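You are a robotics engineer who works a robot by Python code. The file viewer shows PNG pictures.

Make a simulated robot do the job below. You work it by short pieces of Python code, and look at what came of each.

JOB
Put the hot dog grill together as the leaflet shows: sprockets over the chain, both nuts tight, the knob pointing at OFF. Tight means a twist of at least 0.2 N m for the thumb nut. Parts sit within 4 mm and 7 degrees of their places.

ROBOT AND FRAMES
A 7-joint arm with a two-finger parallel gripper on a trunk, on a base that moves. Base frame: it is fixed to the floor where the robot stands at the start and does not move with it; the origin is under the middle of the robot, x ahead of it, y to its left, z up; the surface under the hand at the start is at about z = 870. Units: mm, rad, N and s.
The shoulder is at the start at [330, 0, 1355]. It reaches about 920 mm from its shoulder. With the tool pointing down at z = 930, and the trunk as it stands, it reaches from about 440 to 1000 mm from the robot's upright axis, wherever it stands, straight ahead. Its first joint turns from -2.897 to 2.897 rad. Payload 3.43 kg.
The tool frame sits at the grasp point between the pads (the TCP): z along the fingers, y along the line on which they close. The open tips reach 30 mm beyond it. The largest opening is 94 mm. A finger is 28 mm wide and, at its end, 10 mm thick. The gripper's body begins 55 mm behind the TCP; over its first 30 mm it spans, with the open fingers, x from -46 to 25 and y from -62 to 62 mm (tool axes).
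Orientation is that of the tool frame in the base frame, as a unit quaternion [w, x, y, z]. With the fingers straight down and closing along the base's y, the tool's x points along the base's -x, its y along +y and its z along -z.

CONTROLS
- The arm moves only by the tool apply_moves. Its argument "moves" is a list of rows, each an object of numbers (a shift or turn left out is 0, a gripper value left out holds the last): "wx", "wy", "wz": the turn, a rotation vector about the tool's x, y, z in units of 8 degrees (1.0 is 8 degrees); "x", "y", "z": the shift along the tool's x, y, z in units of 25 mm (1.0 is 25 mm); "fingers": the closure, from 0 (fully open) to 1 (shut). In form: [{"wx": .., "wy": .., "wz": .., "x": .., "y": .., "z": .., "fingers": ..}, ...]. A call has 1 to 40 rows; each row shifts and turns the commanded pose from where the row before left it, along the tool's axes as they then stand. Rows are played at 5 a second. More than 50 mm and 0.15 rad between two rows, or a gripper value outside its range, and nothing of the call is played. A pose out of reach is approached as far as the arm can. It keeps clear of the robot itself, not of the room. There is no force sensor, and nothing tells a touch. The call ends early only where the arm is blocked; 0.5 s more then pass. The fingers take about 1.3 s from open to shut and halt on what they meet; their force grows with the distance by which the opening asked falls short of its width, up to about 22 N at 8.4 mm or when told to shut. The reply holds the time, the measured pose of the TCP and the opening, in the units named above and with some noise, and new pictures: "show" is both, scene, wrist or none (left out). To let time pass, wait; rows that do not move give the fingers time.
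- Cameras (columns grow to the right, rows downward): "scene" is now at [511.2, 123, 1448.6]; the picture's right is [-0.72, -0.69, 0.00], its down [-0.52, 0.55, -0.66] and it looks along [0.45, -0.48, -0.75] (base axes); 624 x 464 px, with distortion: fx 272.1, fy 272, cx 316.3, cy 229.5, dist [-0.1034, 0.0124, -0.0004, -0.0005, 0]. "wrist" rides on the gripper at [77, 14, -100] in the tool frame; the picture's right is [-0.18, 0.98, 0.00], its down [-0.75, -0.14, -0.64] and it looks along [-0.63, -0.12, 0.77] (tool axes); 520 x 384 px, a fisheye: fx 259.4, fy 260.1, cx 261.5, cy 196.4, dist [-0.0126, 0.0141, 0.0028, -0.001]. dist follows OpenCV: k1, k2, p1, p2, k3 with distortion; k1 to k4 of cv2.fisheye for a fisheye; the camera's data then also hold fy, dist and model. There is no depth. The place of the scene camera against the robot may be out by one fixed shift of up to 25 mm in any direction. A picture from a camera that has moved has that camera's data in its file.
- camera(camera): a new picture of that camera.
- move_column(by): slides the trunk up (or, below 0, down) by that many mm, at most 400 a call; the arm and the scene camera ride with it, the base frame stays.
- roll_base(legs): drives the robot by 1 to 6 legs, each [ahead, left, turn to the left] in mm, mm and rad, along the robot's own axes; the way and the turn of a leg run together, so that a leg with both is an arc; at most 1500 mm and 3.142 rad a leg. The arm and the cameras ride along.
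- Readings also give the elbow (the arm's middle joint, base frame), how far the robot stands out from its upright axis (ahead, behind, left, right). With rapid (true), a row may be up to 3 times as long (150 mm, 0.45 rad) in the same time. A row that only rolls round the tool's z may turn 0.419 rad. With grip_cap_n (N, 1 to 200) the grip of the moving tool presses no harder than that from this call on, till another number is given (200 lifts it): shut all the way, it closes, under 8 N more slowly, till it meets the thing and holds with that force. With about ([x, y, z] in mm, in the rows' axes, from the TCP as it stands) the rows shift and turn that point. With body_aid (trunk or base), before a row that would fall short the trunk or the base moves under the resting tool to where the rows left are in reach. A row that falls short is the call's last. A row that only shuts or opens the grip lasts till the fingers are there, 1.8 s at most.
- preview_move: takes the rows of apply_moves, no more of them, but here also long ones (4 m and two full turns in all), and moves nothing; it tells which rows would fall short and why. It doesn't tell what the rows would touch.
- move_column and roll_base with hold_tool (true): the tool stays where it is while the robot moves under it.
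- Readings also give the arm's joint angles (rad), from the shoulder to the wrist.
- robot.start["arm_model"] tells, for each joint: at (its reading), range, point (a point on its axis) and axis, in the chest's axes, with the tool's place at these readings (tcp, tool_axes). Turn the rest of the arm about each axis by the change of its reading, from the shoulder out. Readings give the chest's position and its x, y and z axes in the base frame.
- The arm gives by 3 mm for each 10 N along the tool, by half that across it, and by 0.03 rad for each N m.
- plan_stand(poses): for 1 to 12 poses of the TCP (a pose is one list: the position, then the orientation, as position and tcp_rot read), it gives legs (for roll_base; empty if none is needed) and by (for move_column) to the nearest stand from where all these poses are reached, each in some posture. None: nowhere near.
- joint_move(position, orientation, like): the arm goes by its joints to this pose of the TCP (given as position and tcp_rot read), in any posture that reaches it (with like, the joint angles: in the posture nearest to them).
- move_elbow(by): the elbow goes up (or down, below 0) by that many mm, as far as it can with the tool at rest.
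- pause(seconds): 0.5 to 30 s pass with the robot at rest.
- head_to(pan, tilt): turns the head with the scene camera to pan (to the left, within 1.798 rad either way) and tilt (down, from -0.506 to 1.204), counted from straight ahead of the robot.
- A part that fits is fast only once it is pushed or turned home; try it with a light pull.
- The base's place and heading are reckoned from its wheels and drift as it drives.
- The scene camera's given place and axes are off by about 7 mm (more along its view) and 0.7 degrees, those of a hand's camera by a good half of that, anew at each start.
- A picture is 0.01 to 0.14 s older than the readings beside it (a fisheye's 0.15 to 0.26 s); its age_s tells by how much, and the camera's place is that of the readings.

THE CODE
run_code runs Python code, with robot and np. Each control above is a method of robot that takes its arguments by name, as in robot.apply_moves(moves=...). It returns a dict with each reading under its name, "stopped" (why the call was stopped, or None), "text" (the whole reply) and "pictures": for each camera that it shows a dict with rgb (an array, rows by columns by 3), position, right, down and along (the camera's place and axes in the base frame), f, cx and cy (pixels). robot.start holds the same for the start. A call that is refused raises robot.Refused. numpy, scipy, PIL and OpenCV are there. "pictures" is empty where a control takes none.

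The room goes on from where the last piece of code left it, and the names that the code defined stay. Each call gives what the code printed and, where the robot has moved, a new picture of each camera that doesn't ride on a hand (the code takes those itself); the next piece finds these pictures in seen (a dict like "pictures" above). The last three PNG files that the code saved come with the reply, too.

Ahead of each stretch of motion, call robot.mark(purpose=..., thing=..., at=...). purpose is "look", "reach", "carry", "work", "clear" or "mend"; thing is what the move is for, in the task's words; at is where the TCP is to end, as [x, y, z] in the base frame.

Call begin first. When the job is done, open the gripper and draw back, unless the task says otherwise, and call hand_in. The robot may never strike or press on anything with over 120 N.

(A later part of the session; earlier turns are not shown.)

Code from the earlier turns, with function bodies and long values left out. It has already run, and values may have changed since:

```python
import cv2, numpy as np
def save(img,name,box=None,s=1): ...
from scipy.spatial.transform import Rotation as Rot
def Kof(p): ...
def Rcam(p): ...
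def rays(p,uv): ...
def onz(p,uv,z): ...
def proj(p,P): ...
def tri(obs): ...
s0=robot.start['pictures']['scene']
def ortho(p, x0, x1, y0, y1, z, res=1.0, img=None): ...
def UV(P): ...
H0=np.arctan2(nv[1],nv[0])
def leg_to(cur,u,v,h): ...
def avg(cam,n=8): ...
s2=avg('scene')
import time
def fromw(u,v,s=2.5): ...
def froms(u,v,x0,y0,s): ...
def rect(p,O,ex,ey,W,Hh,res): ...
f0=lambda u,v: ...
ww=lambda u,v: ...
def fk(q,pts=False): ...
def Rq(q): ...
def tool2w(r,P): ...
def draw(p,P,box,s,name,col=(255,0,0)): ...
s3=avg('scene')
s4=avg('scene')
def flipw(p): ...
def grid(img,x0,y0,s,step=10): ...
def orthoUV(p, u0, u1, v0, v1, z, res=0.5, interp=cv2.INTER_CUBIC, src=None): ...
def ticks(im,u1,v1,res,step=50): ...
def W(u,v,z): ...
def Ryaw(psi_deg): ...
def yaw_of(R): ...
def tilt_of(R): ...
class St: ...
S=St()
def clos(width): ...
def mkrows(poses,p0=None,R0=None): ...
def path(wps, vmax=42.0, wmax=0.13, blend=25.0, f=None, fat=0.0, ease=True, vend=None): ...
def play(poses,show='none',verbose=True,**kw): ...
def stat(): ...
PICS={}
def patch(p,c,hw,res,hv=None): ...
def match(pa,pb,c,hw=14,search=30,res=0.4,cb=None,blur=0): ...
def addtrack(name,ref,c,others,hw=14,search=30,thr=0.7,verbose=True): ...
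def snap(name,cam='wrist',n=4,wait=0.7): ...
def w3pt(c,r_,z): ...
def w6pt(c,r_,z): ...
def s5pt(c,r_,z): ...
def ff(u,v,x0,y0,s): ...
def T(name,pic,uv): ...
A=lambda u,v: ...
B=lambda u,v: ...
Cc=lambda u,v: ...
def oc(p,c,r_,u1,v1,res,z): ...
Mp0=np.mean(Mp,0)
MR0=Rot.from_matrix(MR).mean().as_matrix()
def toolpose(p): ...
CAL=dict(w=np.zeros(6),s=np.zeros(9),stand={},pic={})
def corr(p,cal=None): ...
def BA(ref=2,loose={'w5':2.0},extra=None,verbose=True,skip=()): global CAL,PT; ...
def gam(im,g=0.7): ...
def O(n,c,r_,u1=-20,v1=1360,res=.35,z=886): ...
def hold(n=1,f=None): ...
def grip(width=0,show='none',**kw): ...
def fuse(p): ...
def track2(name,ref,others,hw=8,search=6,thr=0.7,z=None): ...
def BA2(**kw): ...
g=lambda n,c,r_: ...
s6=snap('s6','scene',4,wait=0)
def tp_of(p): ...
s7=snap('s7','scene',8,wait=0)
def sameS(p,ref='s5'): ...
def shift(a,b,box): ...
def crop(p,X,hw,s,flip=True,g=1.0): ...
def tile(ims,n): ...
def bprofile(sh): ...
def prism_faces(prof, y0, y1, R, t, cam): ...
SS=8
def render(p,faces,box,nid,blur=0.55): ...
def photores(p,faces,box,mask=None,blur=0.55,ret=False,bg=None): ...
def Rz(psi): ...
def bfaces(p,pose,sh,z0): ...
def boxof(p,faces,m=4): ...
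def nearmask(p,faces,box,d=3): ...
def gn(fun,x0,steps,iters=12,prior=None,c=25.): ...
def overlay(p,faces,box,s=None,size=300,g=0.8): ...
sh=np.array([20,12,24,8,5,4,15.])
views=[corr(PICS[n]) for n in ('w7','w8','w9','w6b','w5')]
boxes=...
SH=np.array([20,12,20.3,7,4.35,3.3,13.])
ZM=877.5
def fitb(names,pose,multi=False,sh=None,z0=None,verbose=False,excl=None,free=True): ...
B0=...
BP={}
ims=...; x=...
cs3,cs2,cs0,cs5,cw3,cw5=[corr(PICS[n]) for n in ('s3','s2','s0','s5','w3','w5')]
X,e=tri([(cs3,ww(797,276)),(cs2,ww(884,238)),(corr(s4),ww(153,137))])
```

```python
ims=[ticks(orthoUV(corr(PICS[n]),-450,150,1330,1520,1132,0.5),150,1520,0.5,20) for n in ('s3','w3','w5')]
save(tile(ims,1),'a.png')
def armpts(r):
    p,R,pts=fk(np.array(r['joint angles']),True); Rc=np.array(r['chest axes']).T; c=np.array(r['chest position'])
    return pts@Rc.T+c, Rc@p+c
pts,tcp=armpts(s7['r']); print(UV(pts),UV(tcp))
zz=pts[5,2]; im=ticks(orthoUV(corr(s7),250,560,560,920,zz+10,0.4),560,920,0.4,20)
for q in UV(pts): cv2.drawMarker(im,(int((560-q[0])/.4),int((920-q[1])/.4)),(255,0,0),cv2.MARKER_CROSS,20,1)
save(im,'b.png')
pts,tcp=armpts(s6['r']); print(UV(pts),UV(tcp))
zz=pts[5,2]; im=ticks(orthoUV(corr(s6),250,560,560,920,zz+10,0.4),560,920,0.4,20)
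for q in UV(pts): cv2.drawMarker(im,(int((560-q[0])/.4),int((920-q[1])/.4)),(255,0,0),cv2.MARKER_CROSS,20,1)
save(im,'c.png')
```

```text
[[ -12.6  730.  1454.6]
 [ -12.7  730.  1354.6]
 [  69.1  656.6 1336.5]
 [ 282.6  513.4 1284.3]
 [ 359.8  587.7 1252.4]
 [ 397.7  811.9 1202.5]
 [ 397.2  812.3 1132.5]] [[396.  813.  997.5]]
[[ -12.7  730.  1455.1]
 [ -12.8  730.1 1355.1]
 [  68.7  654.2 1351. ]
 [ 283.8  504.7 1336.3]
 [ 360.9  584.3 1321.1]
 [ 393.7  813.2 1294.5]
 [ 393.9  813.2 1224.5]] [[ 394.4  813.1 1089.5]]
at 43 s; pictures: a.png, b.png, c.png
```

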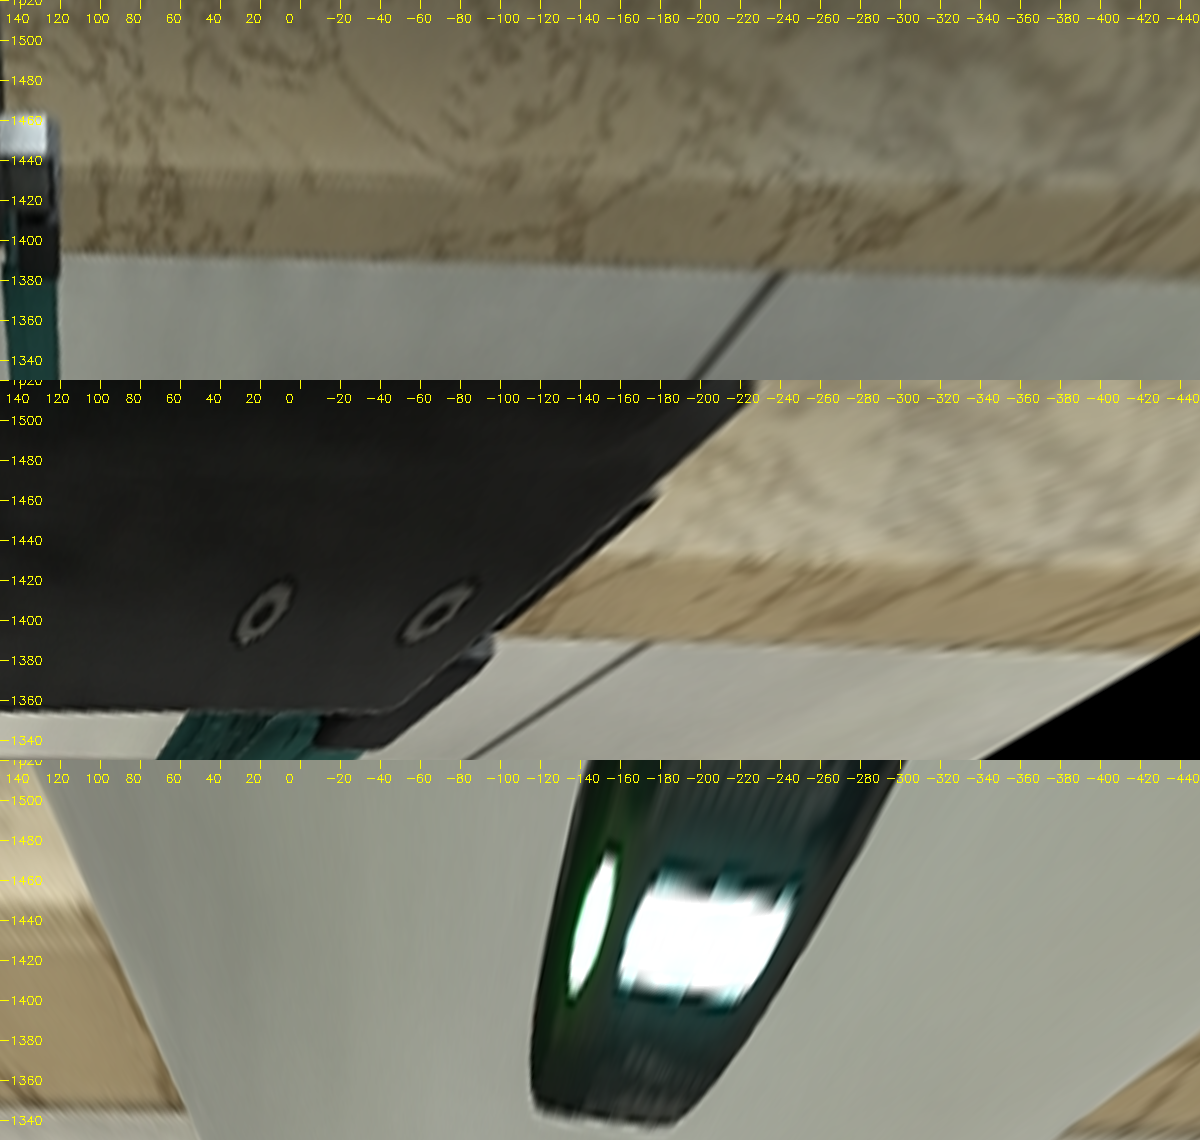

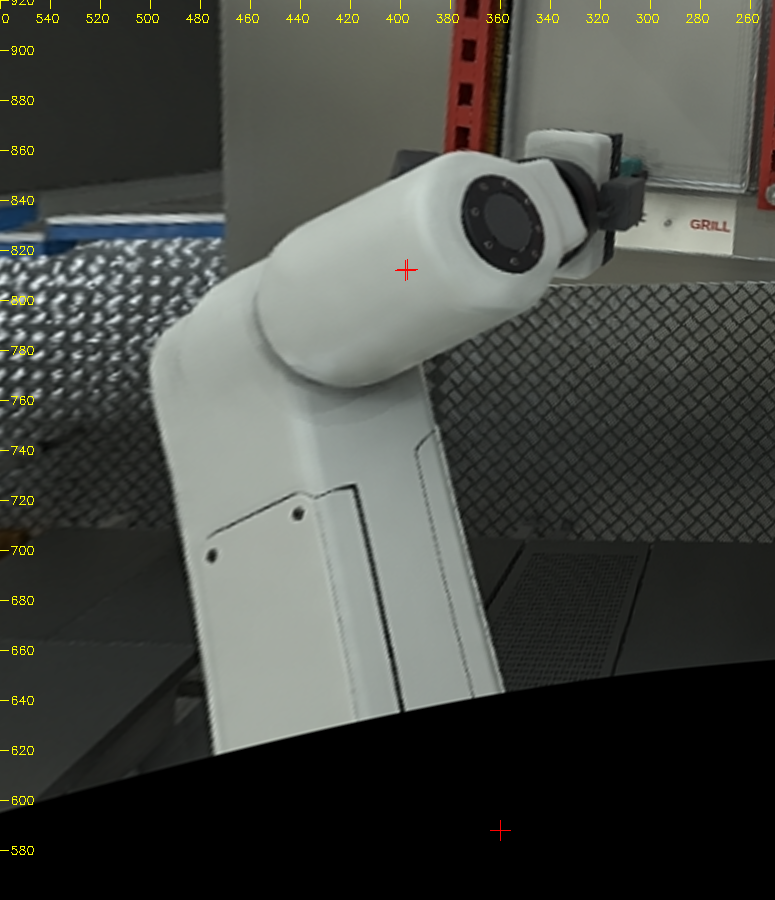

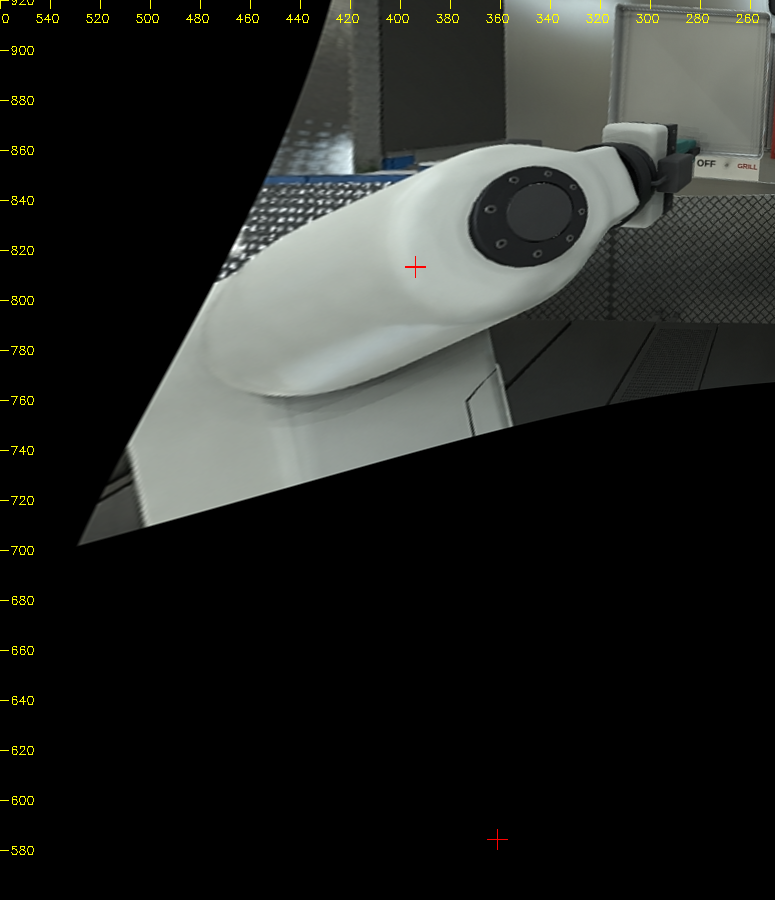

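```python
robot.mark(purpose='clear',thing='drip tray',at=list(W(400.6,814,1060)))
S0=S.p.copy()
play([(W(400.6,814,980.5),S.R,None),(W(400.6,814,980.5),S.R,clos(20)),(W(400.6,814,980.5),S.R,clos(20))],verbose=False)
print(S.r['grip_width'])
robot.mark(purpose='reach',thing='bearing 1',at=list(W(*BP[0][:2],918.5)))
play(path([(W(398,816,1075),Ryaw(-94.2)),(W(150,965,1075),Ryaw(-96)),(W(-25,1066,1000),Ryaw(-97.2)),(W(-33.3,1070.3,945),Ryaw(-97.2))],blend=35,vend=10))
p=snap('b0h'); save(flipw(p),'a.png',None,2)
s9=snap('s9','scene',8,wait=0); sameS(s9)
save(gam(ticks(orthoUV(corr(s9),200,590,700,1070,955,0.35),590,1070,0.35,20)),'b.png')
```

```text
19.7
t47.6 meas [ -32.4 1070.3  945.3] yaw -97.28 tilt -0.25 -0.04 meas-cmd [0.9 0.  0.3] dyaw -0.08 grip 19.7 elbow [ 258.6  912.8 1178.5] chest z 1355.2 q [-1.08, 1.1, 1.84, 2.0, -1.03, -1.54, 0.72]
at 48 s; pictures: scene, a.png, b.png
```

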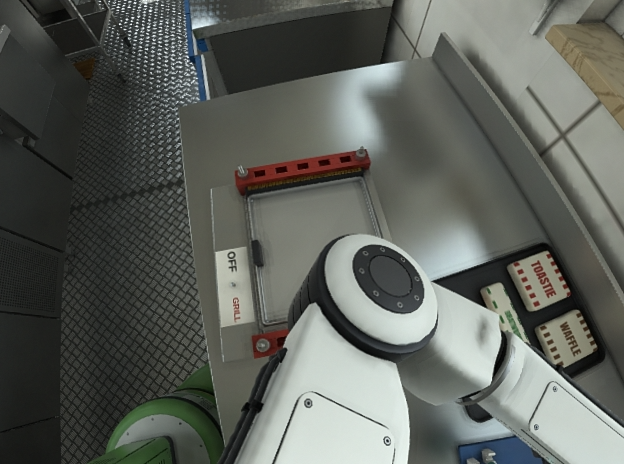

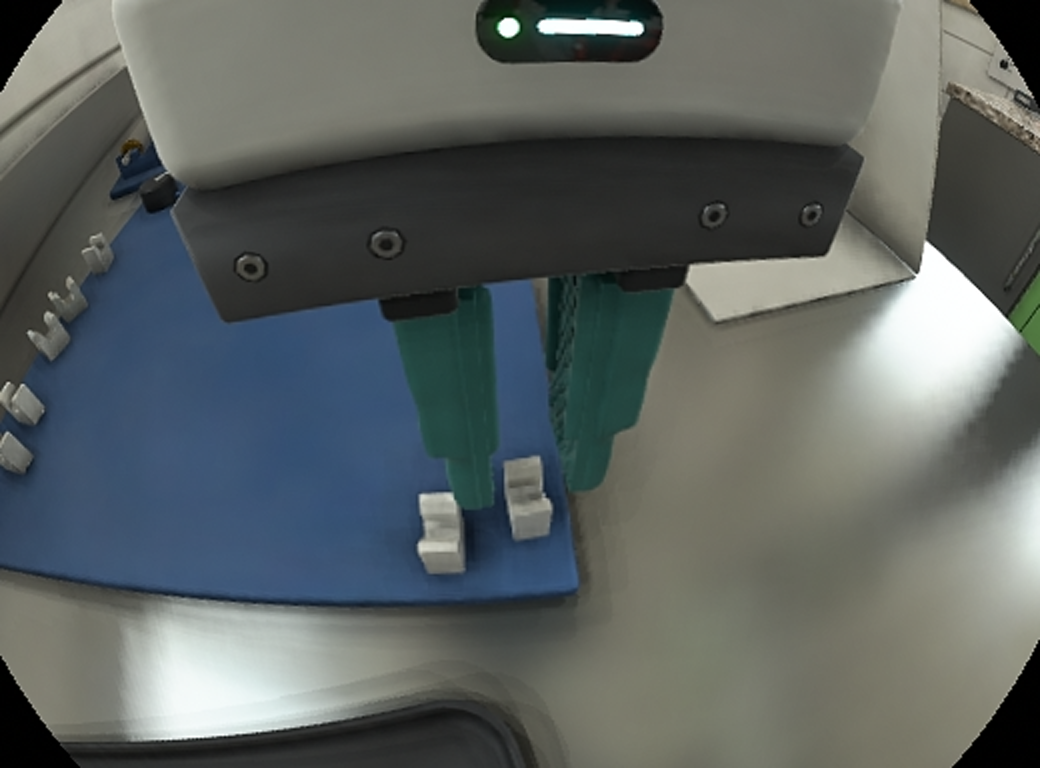

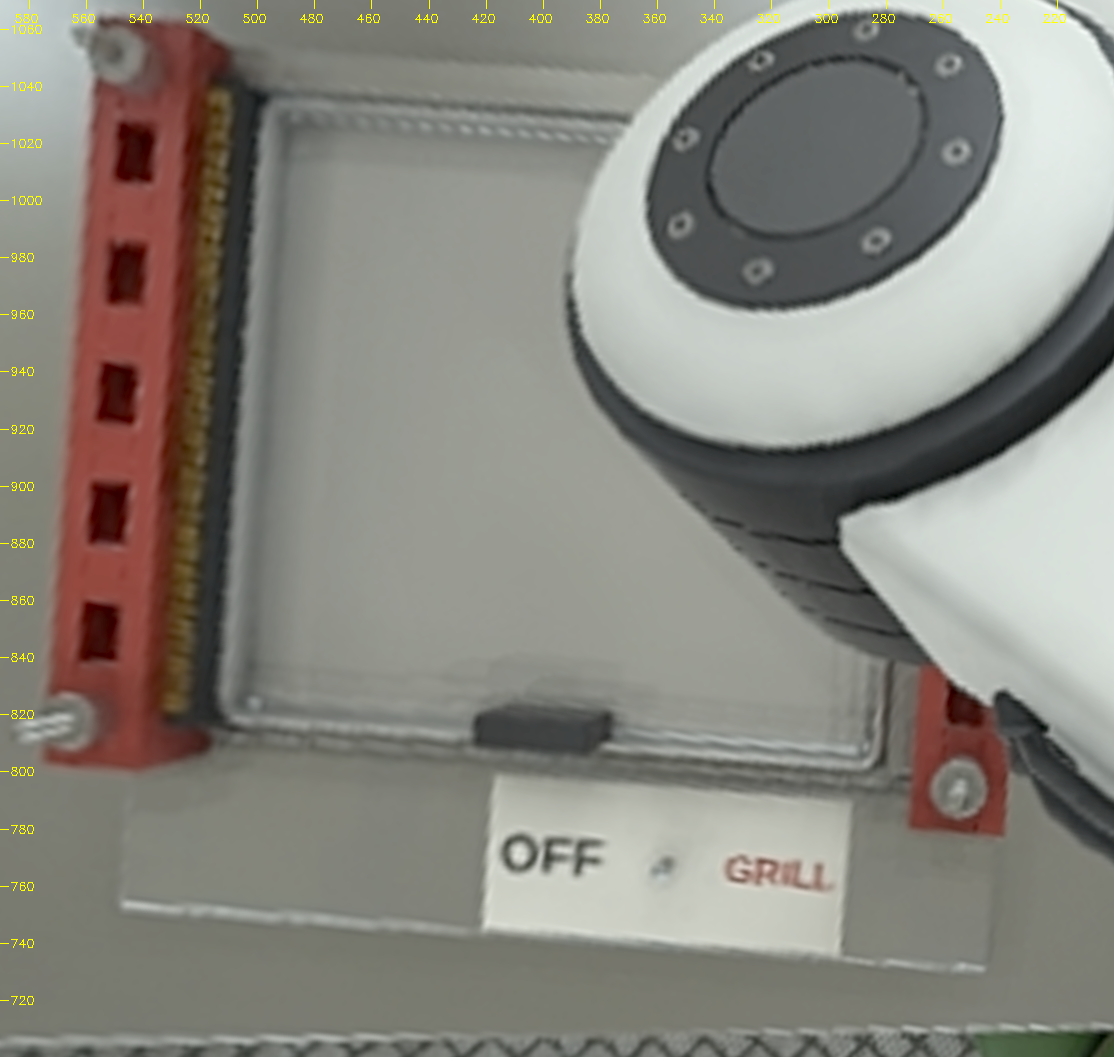

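```python
def teal(p,d=1):
    I=p['f32']; R_,G_,B_=I[...,0],I[...,1],I[...,2]
    m=((G_-R_)>0.28*G_)&(G_>B_*0.97)&(G_>25)
    return cv2.dilate(m.astype(np.uint8),np.ones((2*d+1,2*d+1),np.uint8))>0
def toolC(p):
    # tool pose consistent with corr(p)
    pt,Rt=toolpose(p)
    if p['name'] in CAL['pic']:
        e=CAL['pic'][p['name']]; Re=Rot.from_rotvec(np.radians(e[3:])).as_matrix(); c=np.array(p['position'])
        pt=c+e[:3]+Re@(pt-c); Rt=Re@Rt
    return pt,Rt
ims=[]
for k in (0,1):
    x,e,im=fitb(['b0h'],BP[k],excl=teal); print(k,np.round(x,2),e); ims+=[cv2.resize(im[0],None,fx=3,fy=3)]
    if k==0: xb=x
pt,Rt=toolC(PICS['b0h']); print(UV(pt),yaw_of(Rt),tilt_of(Rt))
ims.append((teal(PICS['b0h'])[::-1,::-1,None]*np.array([255,255,255])).astype(np.uint8))
save(tile(ims,3),'a.png')
```

```text
0 [ -32.8 1068.3   82.2] 11.377165565859448
1 [ -28.4 1098.    77.1] 11.142027050005932
[[ -32.6 1070.   945. ]] -97.31297763708895 (np.float64(-0.18787924689794044), np.float64(-0.018331924988532193))
at 48 s; pictures: a.png
```

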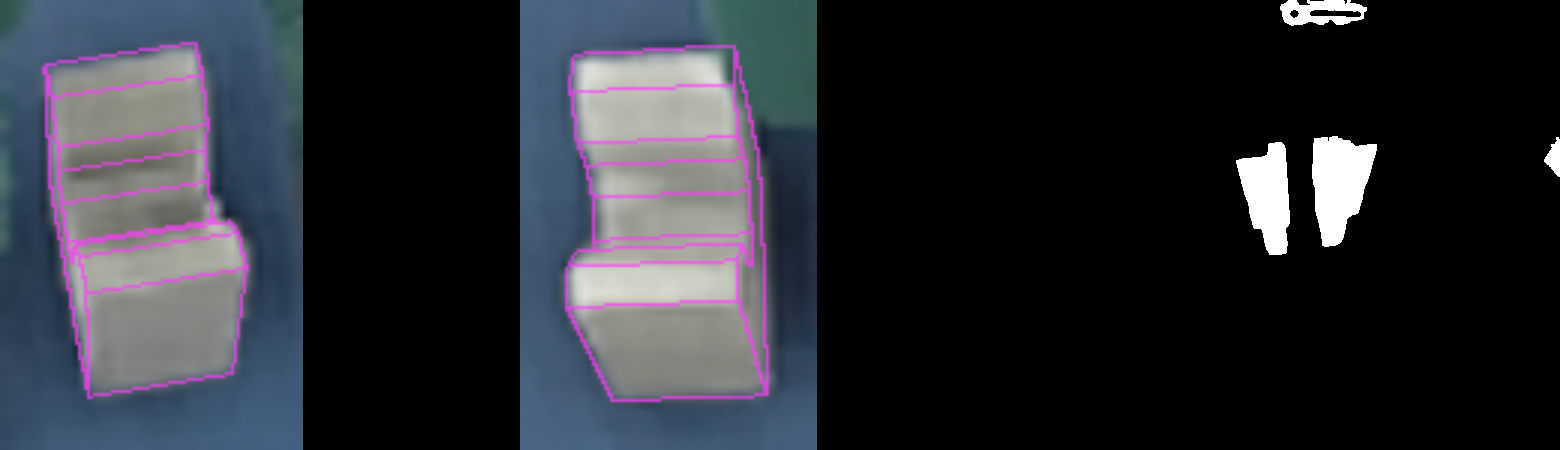

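```python
def zest(p):
    return 0.5*(toolC(p)[0][2]+p['r']['position'][2])
def goal_cmd(p,Pdes,Rdes):
    # command that brings the tool (as seen in picture p, taken at the present command) to Pdes,Rdes
    pt,Rt=toolC(p)
    return S.p+(Pdes-pt), Rdes@Rt.T@S.R
p=PICS['b0h']; pt,Rt=toolC(p)
Pc=S.p+(W(xb[0],xb[1],918.5)-pt); Rc=Ryaw(yaw_of(S.R)+(xb[2]-180-yaw_of(Rt)))
mid=Pc.copy(); mid[2]=S.p[2]-10
play(path([(mid,Rc),(Pc,Rc)],vmax=10,blend=0,vend=4))
p=snap('b0g'); save(flipw(p),'a.png',(170,130,350,290),5)
grip(0)
p=snap('b0c',wait=0.4); save(flipw(p),'b.png',(170,130,350,290),5)
x,e,im=fitb(['b0g'],xb,excl=teal); print(np.round(x,2),e); pt,Rt=toolC(PICS['b0g']); print(UV(pt),yaw_of(Rt),tilt_of(Rt))
```

```text
t49.1 meas [ -35.2 1067.5  920.6] yaw -97.69 tilt -0.09 -0.07 meas-cmd [-1.7 -1.1  2.1] dyaw 0.03 grip 19.7 elbow [ 253.3  910.  1168.3] chest z 1355.2 q [-1.09, 1.07, 1.88, 1.96, -0.99, -1.5, 0.74]
t50.0 meas [ -35.1 1067.8  920.6] yaw -97.69 tilt -0.09 -0.07 meas-cmd [-1.6 -0.8  2.1] dyaw 0.03 grip 11.8 elbow [ 253.3  910.  1168.3] chest z 1355.2 q [-1.09, 1.07, 1.88, 1.96, -1.0, -1.5, 0.74]
[ -33.5 1067.4   81.9] 11.070678462139648
[[ -34.7 1068.   920.4]] -97.74132242555548 (np.float64(-0.13319276105180952), np.float64(-0.03735718850552599))
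at 50 s; pictures: scene, a.png, b.png
```

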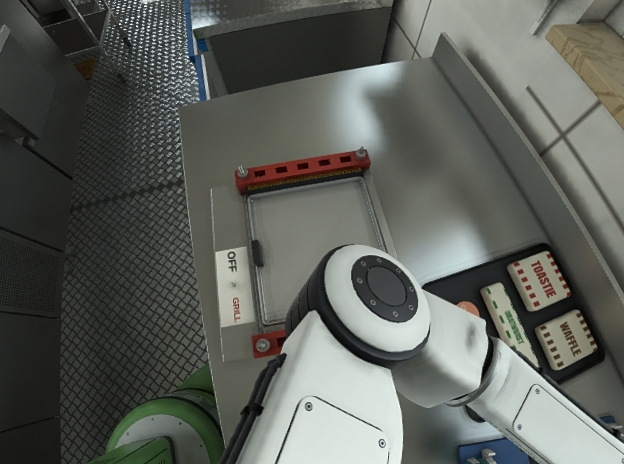

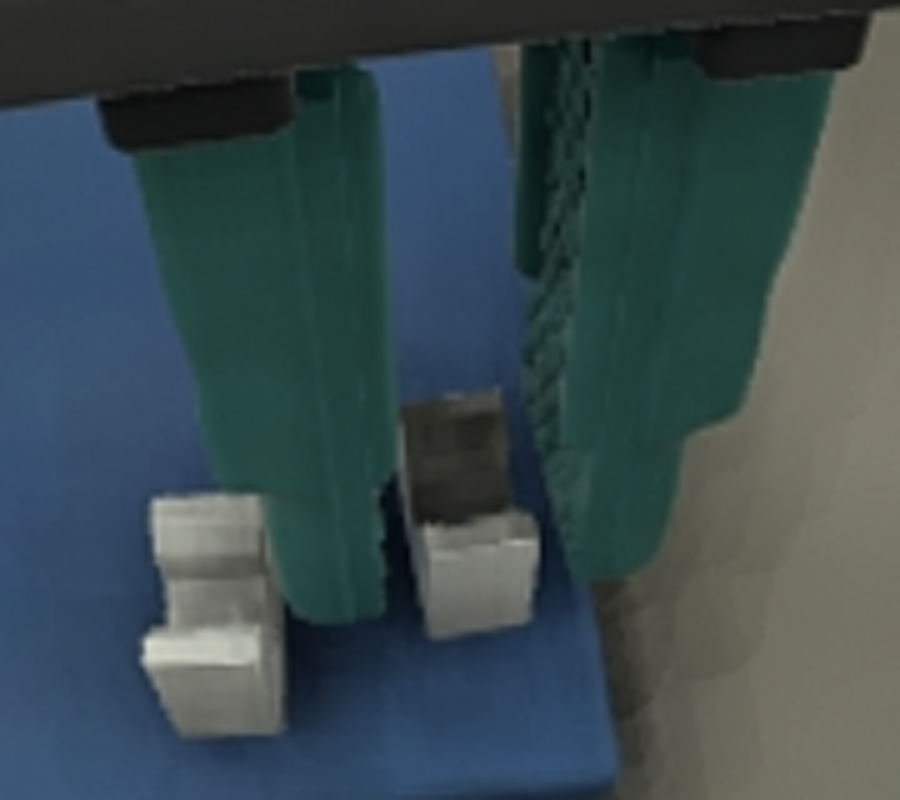

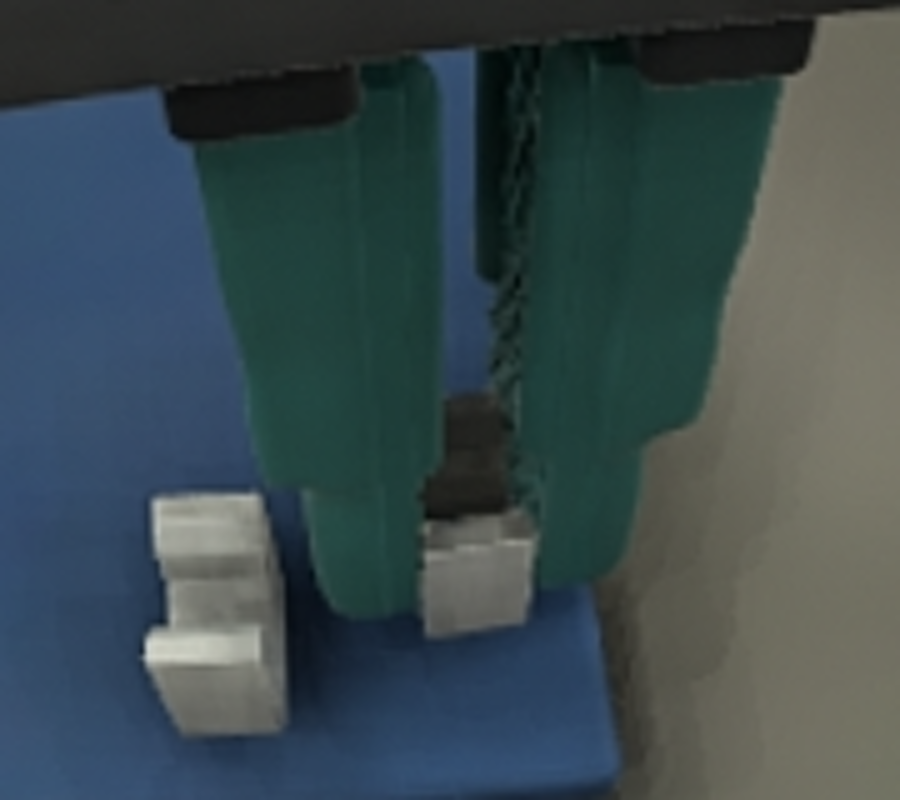

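```python
robot.mark(purpose='carry',thing='bearing 1',at=list(W(525.7,1008.4,1016)))
c=UV(S.p)[0]
play(path([(W(c[0],c[1],975),S.R),(W(110,1055,1085),Ryaw(-72)),(W(500,1010,1088),Ryaw(-6)),(W(526,1009,1072),Ryaw(-4.1))],blend=30,vend=12))
p=snap('L5a'); save(flipw(p),'a.png',None,2)
save(gam(ticks(orthoUV(corr(p),460,590,900,1120,981.5,0.2),590,1120,0.2,10)),'b.png')
pt,Rt=toolC(p); print(UV(pt),yaw_of(Rt),tilt_of(Rt))
```

```text
t54.2 meas [ 525.4 1007.2 1075. ] yaw -4.28 tilt 0.02 0.11 meas-cmd [-0.6 -1.8  3. ] dyaw -0.18 grip 11.8 elbow [ 354.6  723.6 1281.5] chest z 1355.5 q [-1.69, 1.35, 1.42, 1.08, -1.31, -1.59, 0.7]
[[ 526.3 1009.7 1074.5]] -4.247892402860378 (np.float64(0.07778931103126391), np.float64(0.2310568549022091))
at 54 s; pictures: scene, a.png, b.png
```

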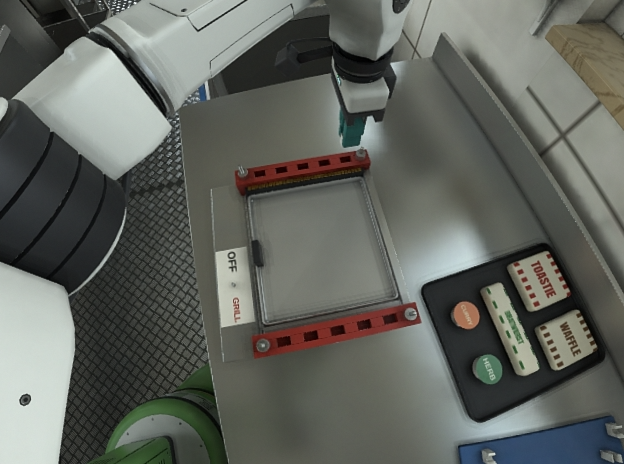

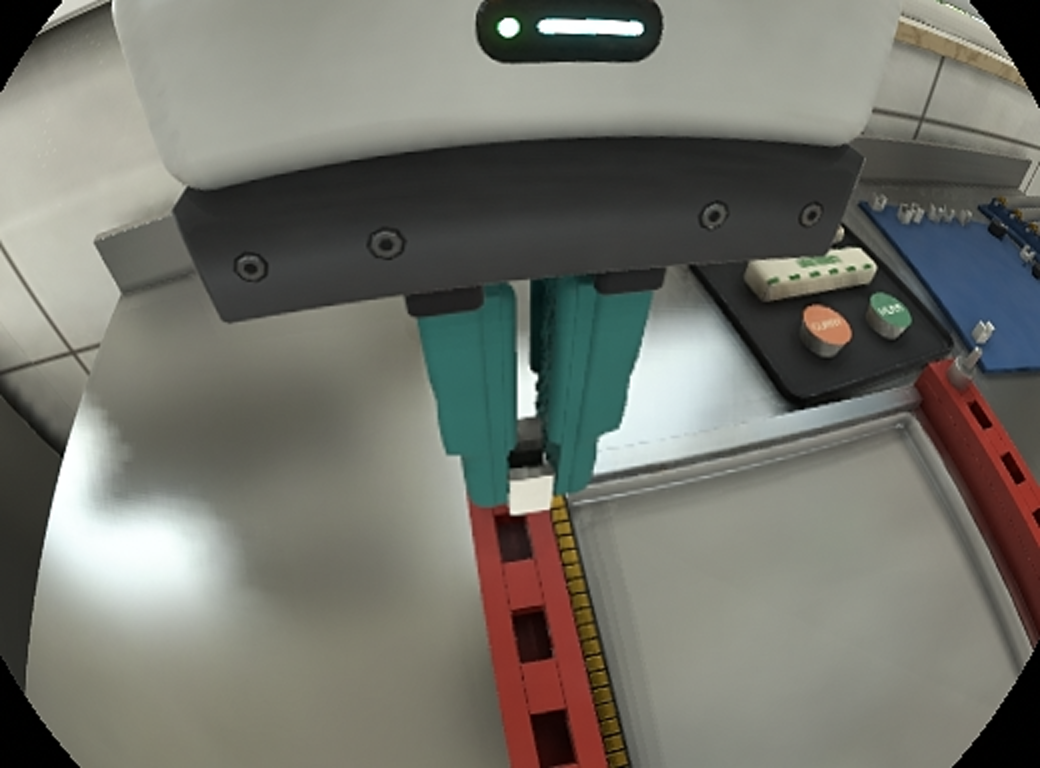

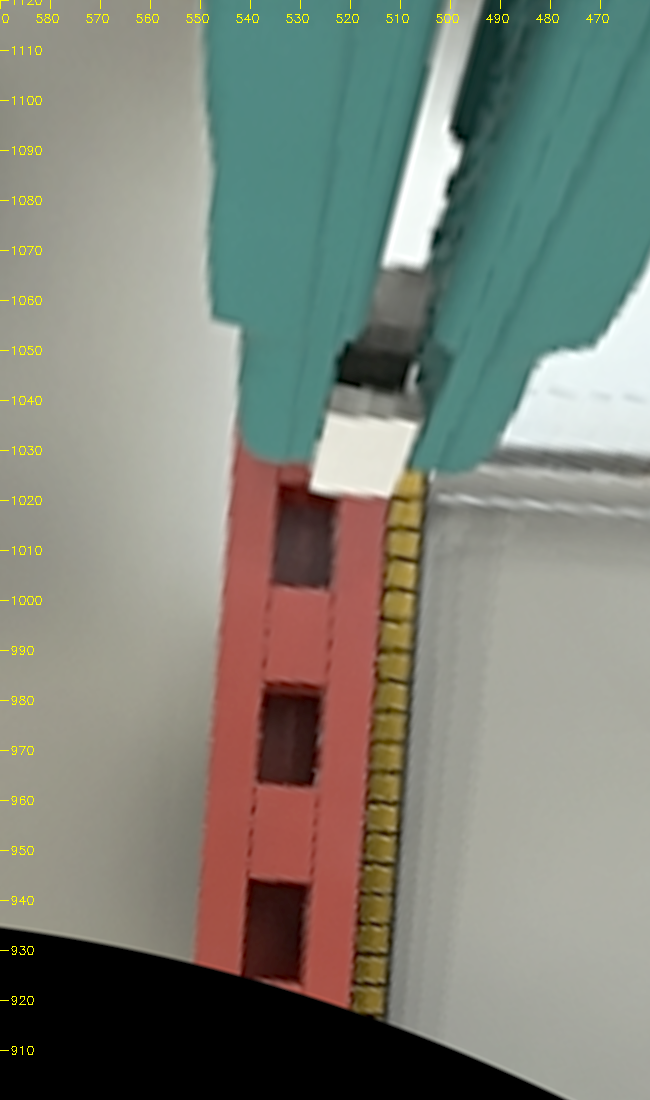

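```python
from scipy.ndimage import map_coordinates, gaussian_filter1d
def samp(p,P,chan=(1,0,0)):
    uv=proj(p,P); I=p['f32']@np.array(chan,np.float32)
    ok=(uv[:,0]>1)&(uv[:,1]>1)&(uv[:,0]<I.shape[1]-2)&(uv[:,1]<I.shape[0]-2)
    return map_coordinates(I,[uv[:,1],uv[:,0]],order=3,mode='nearest'),ok,uv
def edge(p,c,t,n,hl,rng=2.5,sign=0,chan=(1,0,0),mask=None,step=0.1,sm=0.25):
    # edge near c, running along t (half length hl), searched along n. returns offset along n, strength
    a=np.linspace(-hl,hl,max(5,int(hl*4))); b=np.arange(-rng-1,rng+1+1e-6,step)
    P=c+a[:,None,None]*t+b[None,:,None]*n
    I,ok,uv=samp(p,P.reshape(-1,3),chan); I=I.reshape(len(a),len(b))
    if mask is not None: ok&=~mask[np.clip(uv[:,1].round().astype(int),0,mask.shape[0]-1),np.clip(uv[:,0].round().astype(int),0,mask.shape[1]-1)]
    ok=ok.reshape(I.shape).all(1)
    if ok.sum()<4: return None,0
    g=gaussian_filter1d(I[ok].mean(0),sm/step,order=1)/step; g=np.abs(g) if sign==0 else g*sign
    sel=np.abs(b)<=rng; i=np.argmax(np.where(sel,g,-1e9))
    if not(sel[i-1] and sel[i+1]): return None,0
    d=0.5*(g[i-1]-g[i+1])/(g[i-1]-2*g[i]+g[i+1])
    return b[i]+d*step,g[i]
def axes(psi): R=Rz(psi); return R[:,0],R[:,1]   # along rail (+v), across (+u)
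def pocket(p,c,psi,pl=20.8,pw=12.8,rng=2.5,mask=None):
    a,b=axes(psi); c=W(*c)
    return dict(near=edge(p,c-a*pl/2,b,a,4,rng,-1,mask=mask),far=edge(p,c+a*pl/2,b,a,4,rng,1,mask=mask),right=edge(p,c-b*pw/2,a,b,6,rng,-1,mask=mask),left=edge(p,c+b*pw/2,a,b,6,rng,1,mask=mask))
p=corr(PICS['L5a'])
for c in [(528.8,1012.8),(531.7,973),(534.7,934)]:
    print({k:(None if v[0] is None else round(v[0],2),round(v[1])) for k,v in pocket(p,(c[0],c[1],981.5),-4.2).items()})
def toolcam(p):
    # the picture as a camera in the tool frame
    q=dict(p); c=CAL['w']; R=MR0@Rot.from_rotvec(np.radians(c[3:6])).as_matrix(); q['position']=Mp0+MR0@c[:3]; q['right'],q['down'],q['along']=R.T; return q
EX,EY,EZ=np.eye(3)
def inhand(p,zb=43.,x0=11.1,H=20.3,chan=(.3,.4,.3)):
    q=toolcam(p); gch=(0,0.5,0.5)
    b=edge(q,np.array([x0,0,zb]),EY,EX,3.5,3,-1,gch); xf=x0+b[0]
    t=edge(q,np.array([xf,0,zb-H]),EY,EZ,3.5,3,1,gch)
    l=edge(q,np.array([xf,6,zb-5]),EZ,EY,3,2,-1,(1,0,0)); r_=edge(q,np.array([xf,-6,zb-5]),EZ,EY,3,2,1,(1,0,0))
    return xf,t,l,r_
for n in ('b0g','b0c','L5a'): print(n,inhand(PICS[n]))
print(toolcam(p)['position'],Mp0)
save(flipw(PICS['L5a']),'a.png',(220,190,310,330),8)
```

```text
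{'near': (np.float64(0.04), 75), 'far': (np.float64(-1.31), 69), 'right': (np.float64(0.7), 46), 'left': (np.float64(0.11), 55)}
{'near': (np.float64(0.25), 82), 'far': (np.float64(0.28), 71), 'right': (np.float64(0.9), 56), 'left': (np.float64(0.31), 67)}
{'near': (None, 0), 'far': (np.float64(-0.46), 83), 'right': (np.float64(0.31), 56), 'left': (np.float64(0.27), 85)}
b0g (np.float64(11.30935053545982), (np.float64(-0.6478414259850949), np.float32(18.847942)), (np.float64(-0.3551621899008728), np.float32(63.417545)), (np.float64(-0.64025951400399), np.float32(73.09595)))
b0c (np.float64(11.113102118857208), (np.float64(-0.6320921391248673), np.float32(23.495028)), (np.float64(-0.2124380048364376), np.float32(68.06231)), (np.float64(-0.5408582538366296), np.float32(61.107124)))
L5a (np.float64(11.329316896572713), (np.float64(-0.6802253749221534), np.float32(74.58196)), (np.float64(-0.22900692634284248), np.float32(156.16043)), (np.float64(-0.1994206349947465), np.float32(71.3975)))
[ 75.1  14.4 -95.8] [ 77.5  14.2 -99.4]
at 54 s; pictures: a.png
```

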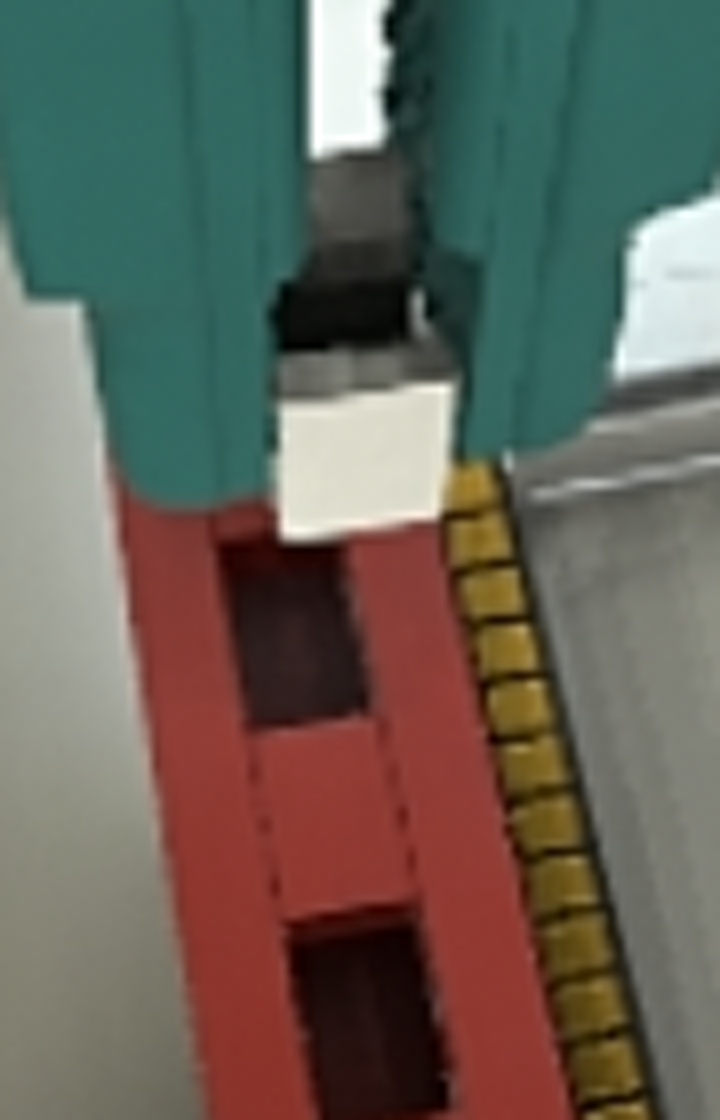

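```python
PL,PW,PITCH=20.9,12.6,40.0
def selfmask(p,zb,xf):
    # fingers and held bearing
    m=teal(p,1).astype(np.uint8); q=toolcam(p)
    pts=np.array([[x,y,z] for x in (xf,xf-20) for y in (-6.3,6.3) for z in (zb,zb-21)])
    hull=cv2.convexHull(np.round(proj(q,pts)).astype(np.int32)); cv2.fillConvexPoly(m,hull,1)
    return cv2.dilate(m,np.ones((3,3),np.uint8))>0
def railfit(p,c,psi,z,ks,mask=None,rng=2.0,fitz=False,verbose=False,it=2):
    # c: centre of the target pocket; ks: offsets (in pitches) of the empty pockets to use
    pc=corr(p); c=np.array(c,float)
    for i in range(it):
        a,b=axes(psi); rows=[];rhs=[];lab=[]; cam=np.array(pc['position'])
        for k in ks:
            C_=W(c[0],c[1],z)+a*k*PITCH; e=pocket(pc,UV(C_)[0],psi,PL,PW,rng,mask)
            for nme,(o,s) in e.items():
                if o is None or s<12: continue
                if nme=='far' and k>=-1: continue
                n_=a if nme in('near','far') else b
                Pp=C_+{'near':-a*PL/2,'far':a*PL/2,'right':-b*PW/2,'left':b*PW/2}[nme]
                sl=(Pp-cam)@n_/(cam[2]-z)
                rows.append([n_@a,n_@b,(k*PITCH*np.pi/180 if n_ is b else 0),sl]); rhs.append(o); lab.append((k,nme))
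        A_=np.array(rows+[[0,0,0.25,0],[0,0,0,0.05 if fitz else 100],[1e-3,0,0,0],[0,1e-3,0,0]]); y=np.array(rhs+[0,0,0,0]); w_=np.ones(len(y))
        for j in range(4):
            x=np.linalg.lstsq(A_*w_[:,None],y*w_,rcond=None)[0]; e=y-A_@x; w_=1/np.sqrt(1+(e/0.35)**2)
        c=UV(W(c[0],c[1],z)+a*x[0]+b*x[1])[0][:2]; psi+=x[2]; z+=x[3]
    if verbose: print([(l,round(v,2)) for l,v in zip(lab,e)])
    return c,psi,z
np.set_printoptions(precision=2)
p=PICS['L5a']; m=selfmask(p,43,11.3)
print(railfit(p,(529,1012.8),-4.2,981,(0,-1,-2),m,fitz=True,verbose=True))
c,psi,z=railfit(p,(529,1012.8),-4.2,980.5,(0,-1,-2),m); print(c,psi)
HB=dict(x=1.3,y=-0.25,z=43.)
def bottom(p): pt,Rt=toolC(p); return pt+Rt@np.array([HB['x'],HB['y'],HB['z']])
print(UV(bottom(p)))
d=W(c[0],c[1],980.5+6)-bottom(p); print(UV(d))
Rc=Ryaw(yaw_of(S.R)+(-4.2-yaw_of(toolC(p)[1])))
Pc=S.p+d; mid=Pc+[0,0,20]
play(path([(mid,Rc),(Pc,Rc)],vmax=14,blend=0,vend=4))
p=snap('L5b'); save(flipw(p),'a.png',(200,190,330,384),6)
m=selfmask(p,43,11.3); print(railfit(p,c,-4.2,980.5,(0,-1,-2),m,fitz=True,verbose=True)); c2,psi2,_=railfit(p,c,-4.2,980.5,(0,-1,-2),m)
print(c2,psi2,UV(bottom(p)),yaw_of(toolC(p)[1]),tilt_of(toolC(p)[1]),inhand(p))
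```

```text
[((0, 'near'), np.float64(0.02)), ((0, 'right'), np.float64(0.09)), ((0, 'left'), np.float64(-0.21)), ((-1, 'near'), np.float64(0.02)), ((-1, 'right'), np.float64(0.28)), ((-1, 'left'), np.float64(-0.03)), ((-2, 'far'), np.float64(-0.04)), ((-2, 'right'), np.float64(-0.17)), ((-2, 'left'), np.float64(0.07))]
(array([ 529.14, 1013.41]), np.float64(-4.199903496815075), np.float64(980.0698959072413))
[ 529.17 1013.33] -4.195730703752745
[[ 526.24 1008.54 1031.45]]
[[  2.93   4.79 -44.95]]
t55.6 meas [ 528.52 1013.69 1027.2 ] yaw -4.28 tilt 0.02 0.11 meas-cmd [-0.41 -0.11  0.15] dyaw -0.23 grip 11.8 elbow [ 346.33  737.38 1259.  ] chest z 1355.5 q [-1.65, 1.29, 1.43, 1.0, -1.26, -1.53, 0.74]
[((-1, 'near'), np.float64(-0.06)), ((-1, 'right'), np.float64(-0.06)), ((-1, 'left'), np.float64(0.06)), ((-2, 'far'), np.float64(0.06)), ((-2, 'right'), np.float64(-0.03)), ((-2, 'left'), np.float64(0.03))]
(array([ 529.38, 1011.8 ]), np.float64(-4.304744911426296), np.float64(980.4597046711702))
[ 529.39 1011.8 ] -4.304828588024617 [[ 529.89 1013.33  984.12]] -4.290595466969339 (np.float64(0.09960957219681618), np.float64(0.060226597335258175)) (np.float64(11.35316576585174), (np.float64(-0.7341971032321424), np.float32(71.92159)), (np.float64(-0.2649898633360839), np.float32(139.48744)), (np.float64(-0.17793782316148032), np.float32(121.07749)))
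at 56 s; pictures: scene, a.png
```

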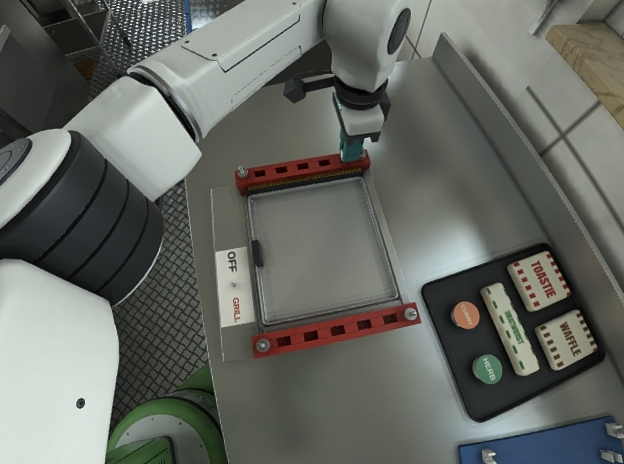

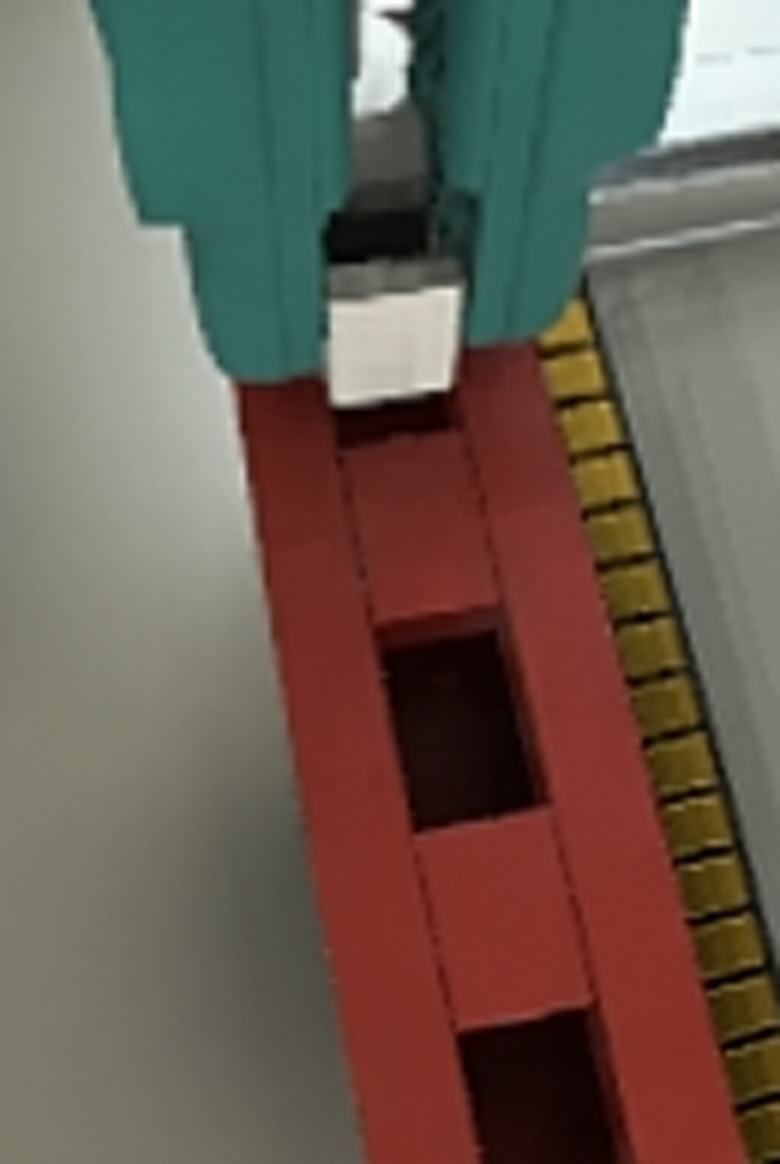

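```python
ZR=980.4
def meas_b(name,c,ks=(0,-1,-2),psi=-4.25,show=None,rng=2.0):
    p=snap(name); xf=inhand(p,HB['z'],HB['x']+10)[0]; m=selfmask(p,HB['z'],xf)
    c2,psi2,_=railfit(p,c,psi,ZR,ks,m,rng=rng); b=UV(bottom(p))[0]; pt,Rt=toolC(p)
    err=np.r_[b[:2]-c2,b[2]-ZR]
    print(name,'pocket',c2,'%.2f'%psi2,'err(u,v,gap)',err,'dx_inhand %.2f'%(xf-10-HB['x']),'yaw %.2f tilt %.2f %.2f'%(yaw_of(Rt),*tilt_of(Rt)),'z-cmd %.2f'%(pt[2]-S.p[2]))
    if show: save(flipw(p),show,(200,190,330,330),6)
    return c2,err
def nudge(du,dv,dz,n=1,**kw):
    d=W(du,dv,dz); p0=S.p.copy()
    return play([(p0+d*(i+1)/n,S.R,None) for i in range(n)],**kw)
nudge(-0.5,-1.5,-1.5)
c2,err=meas_b('L5c',c2,show='a.png')
```

```text
t56.1 meas [ 528.41 1012.3  1025.9 ] yaw -4.28 tilt 0.02 0.11 meas-cmd [-0.02  0.01  0.35] dyaw -0.23 grip 11.8 elbow [ 345.41  735.71 1254.6 ] chest z 1355.5 q [-1.66, 1.29, 1.43, 1.0, -1.26, -1.53, 0.74]
L5c pocket [ 527.98 1010.15] -4.33 err(u,v,gap) [0.6  0.85 3.94] dx_inhand 0.06 yaw -4.31 tilt -0.01 0.05 z-cmd 1.79
at 56 s; pictures: scene, a.png
```

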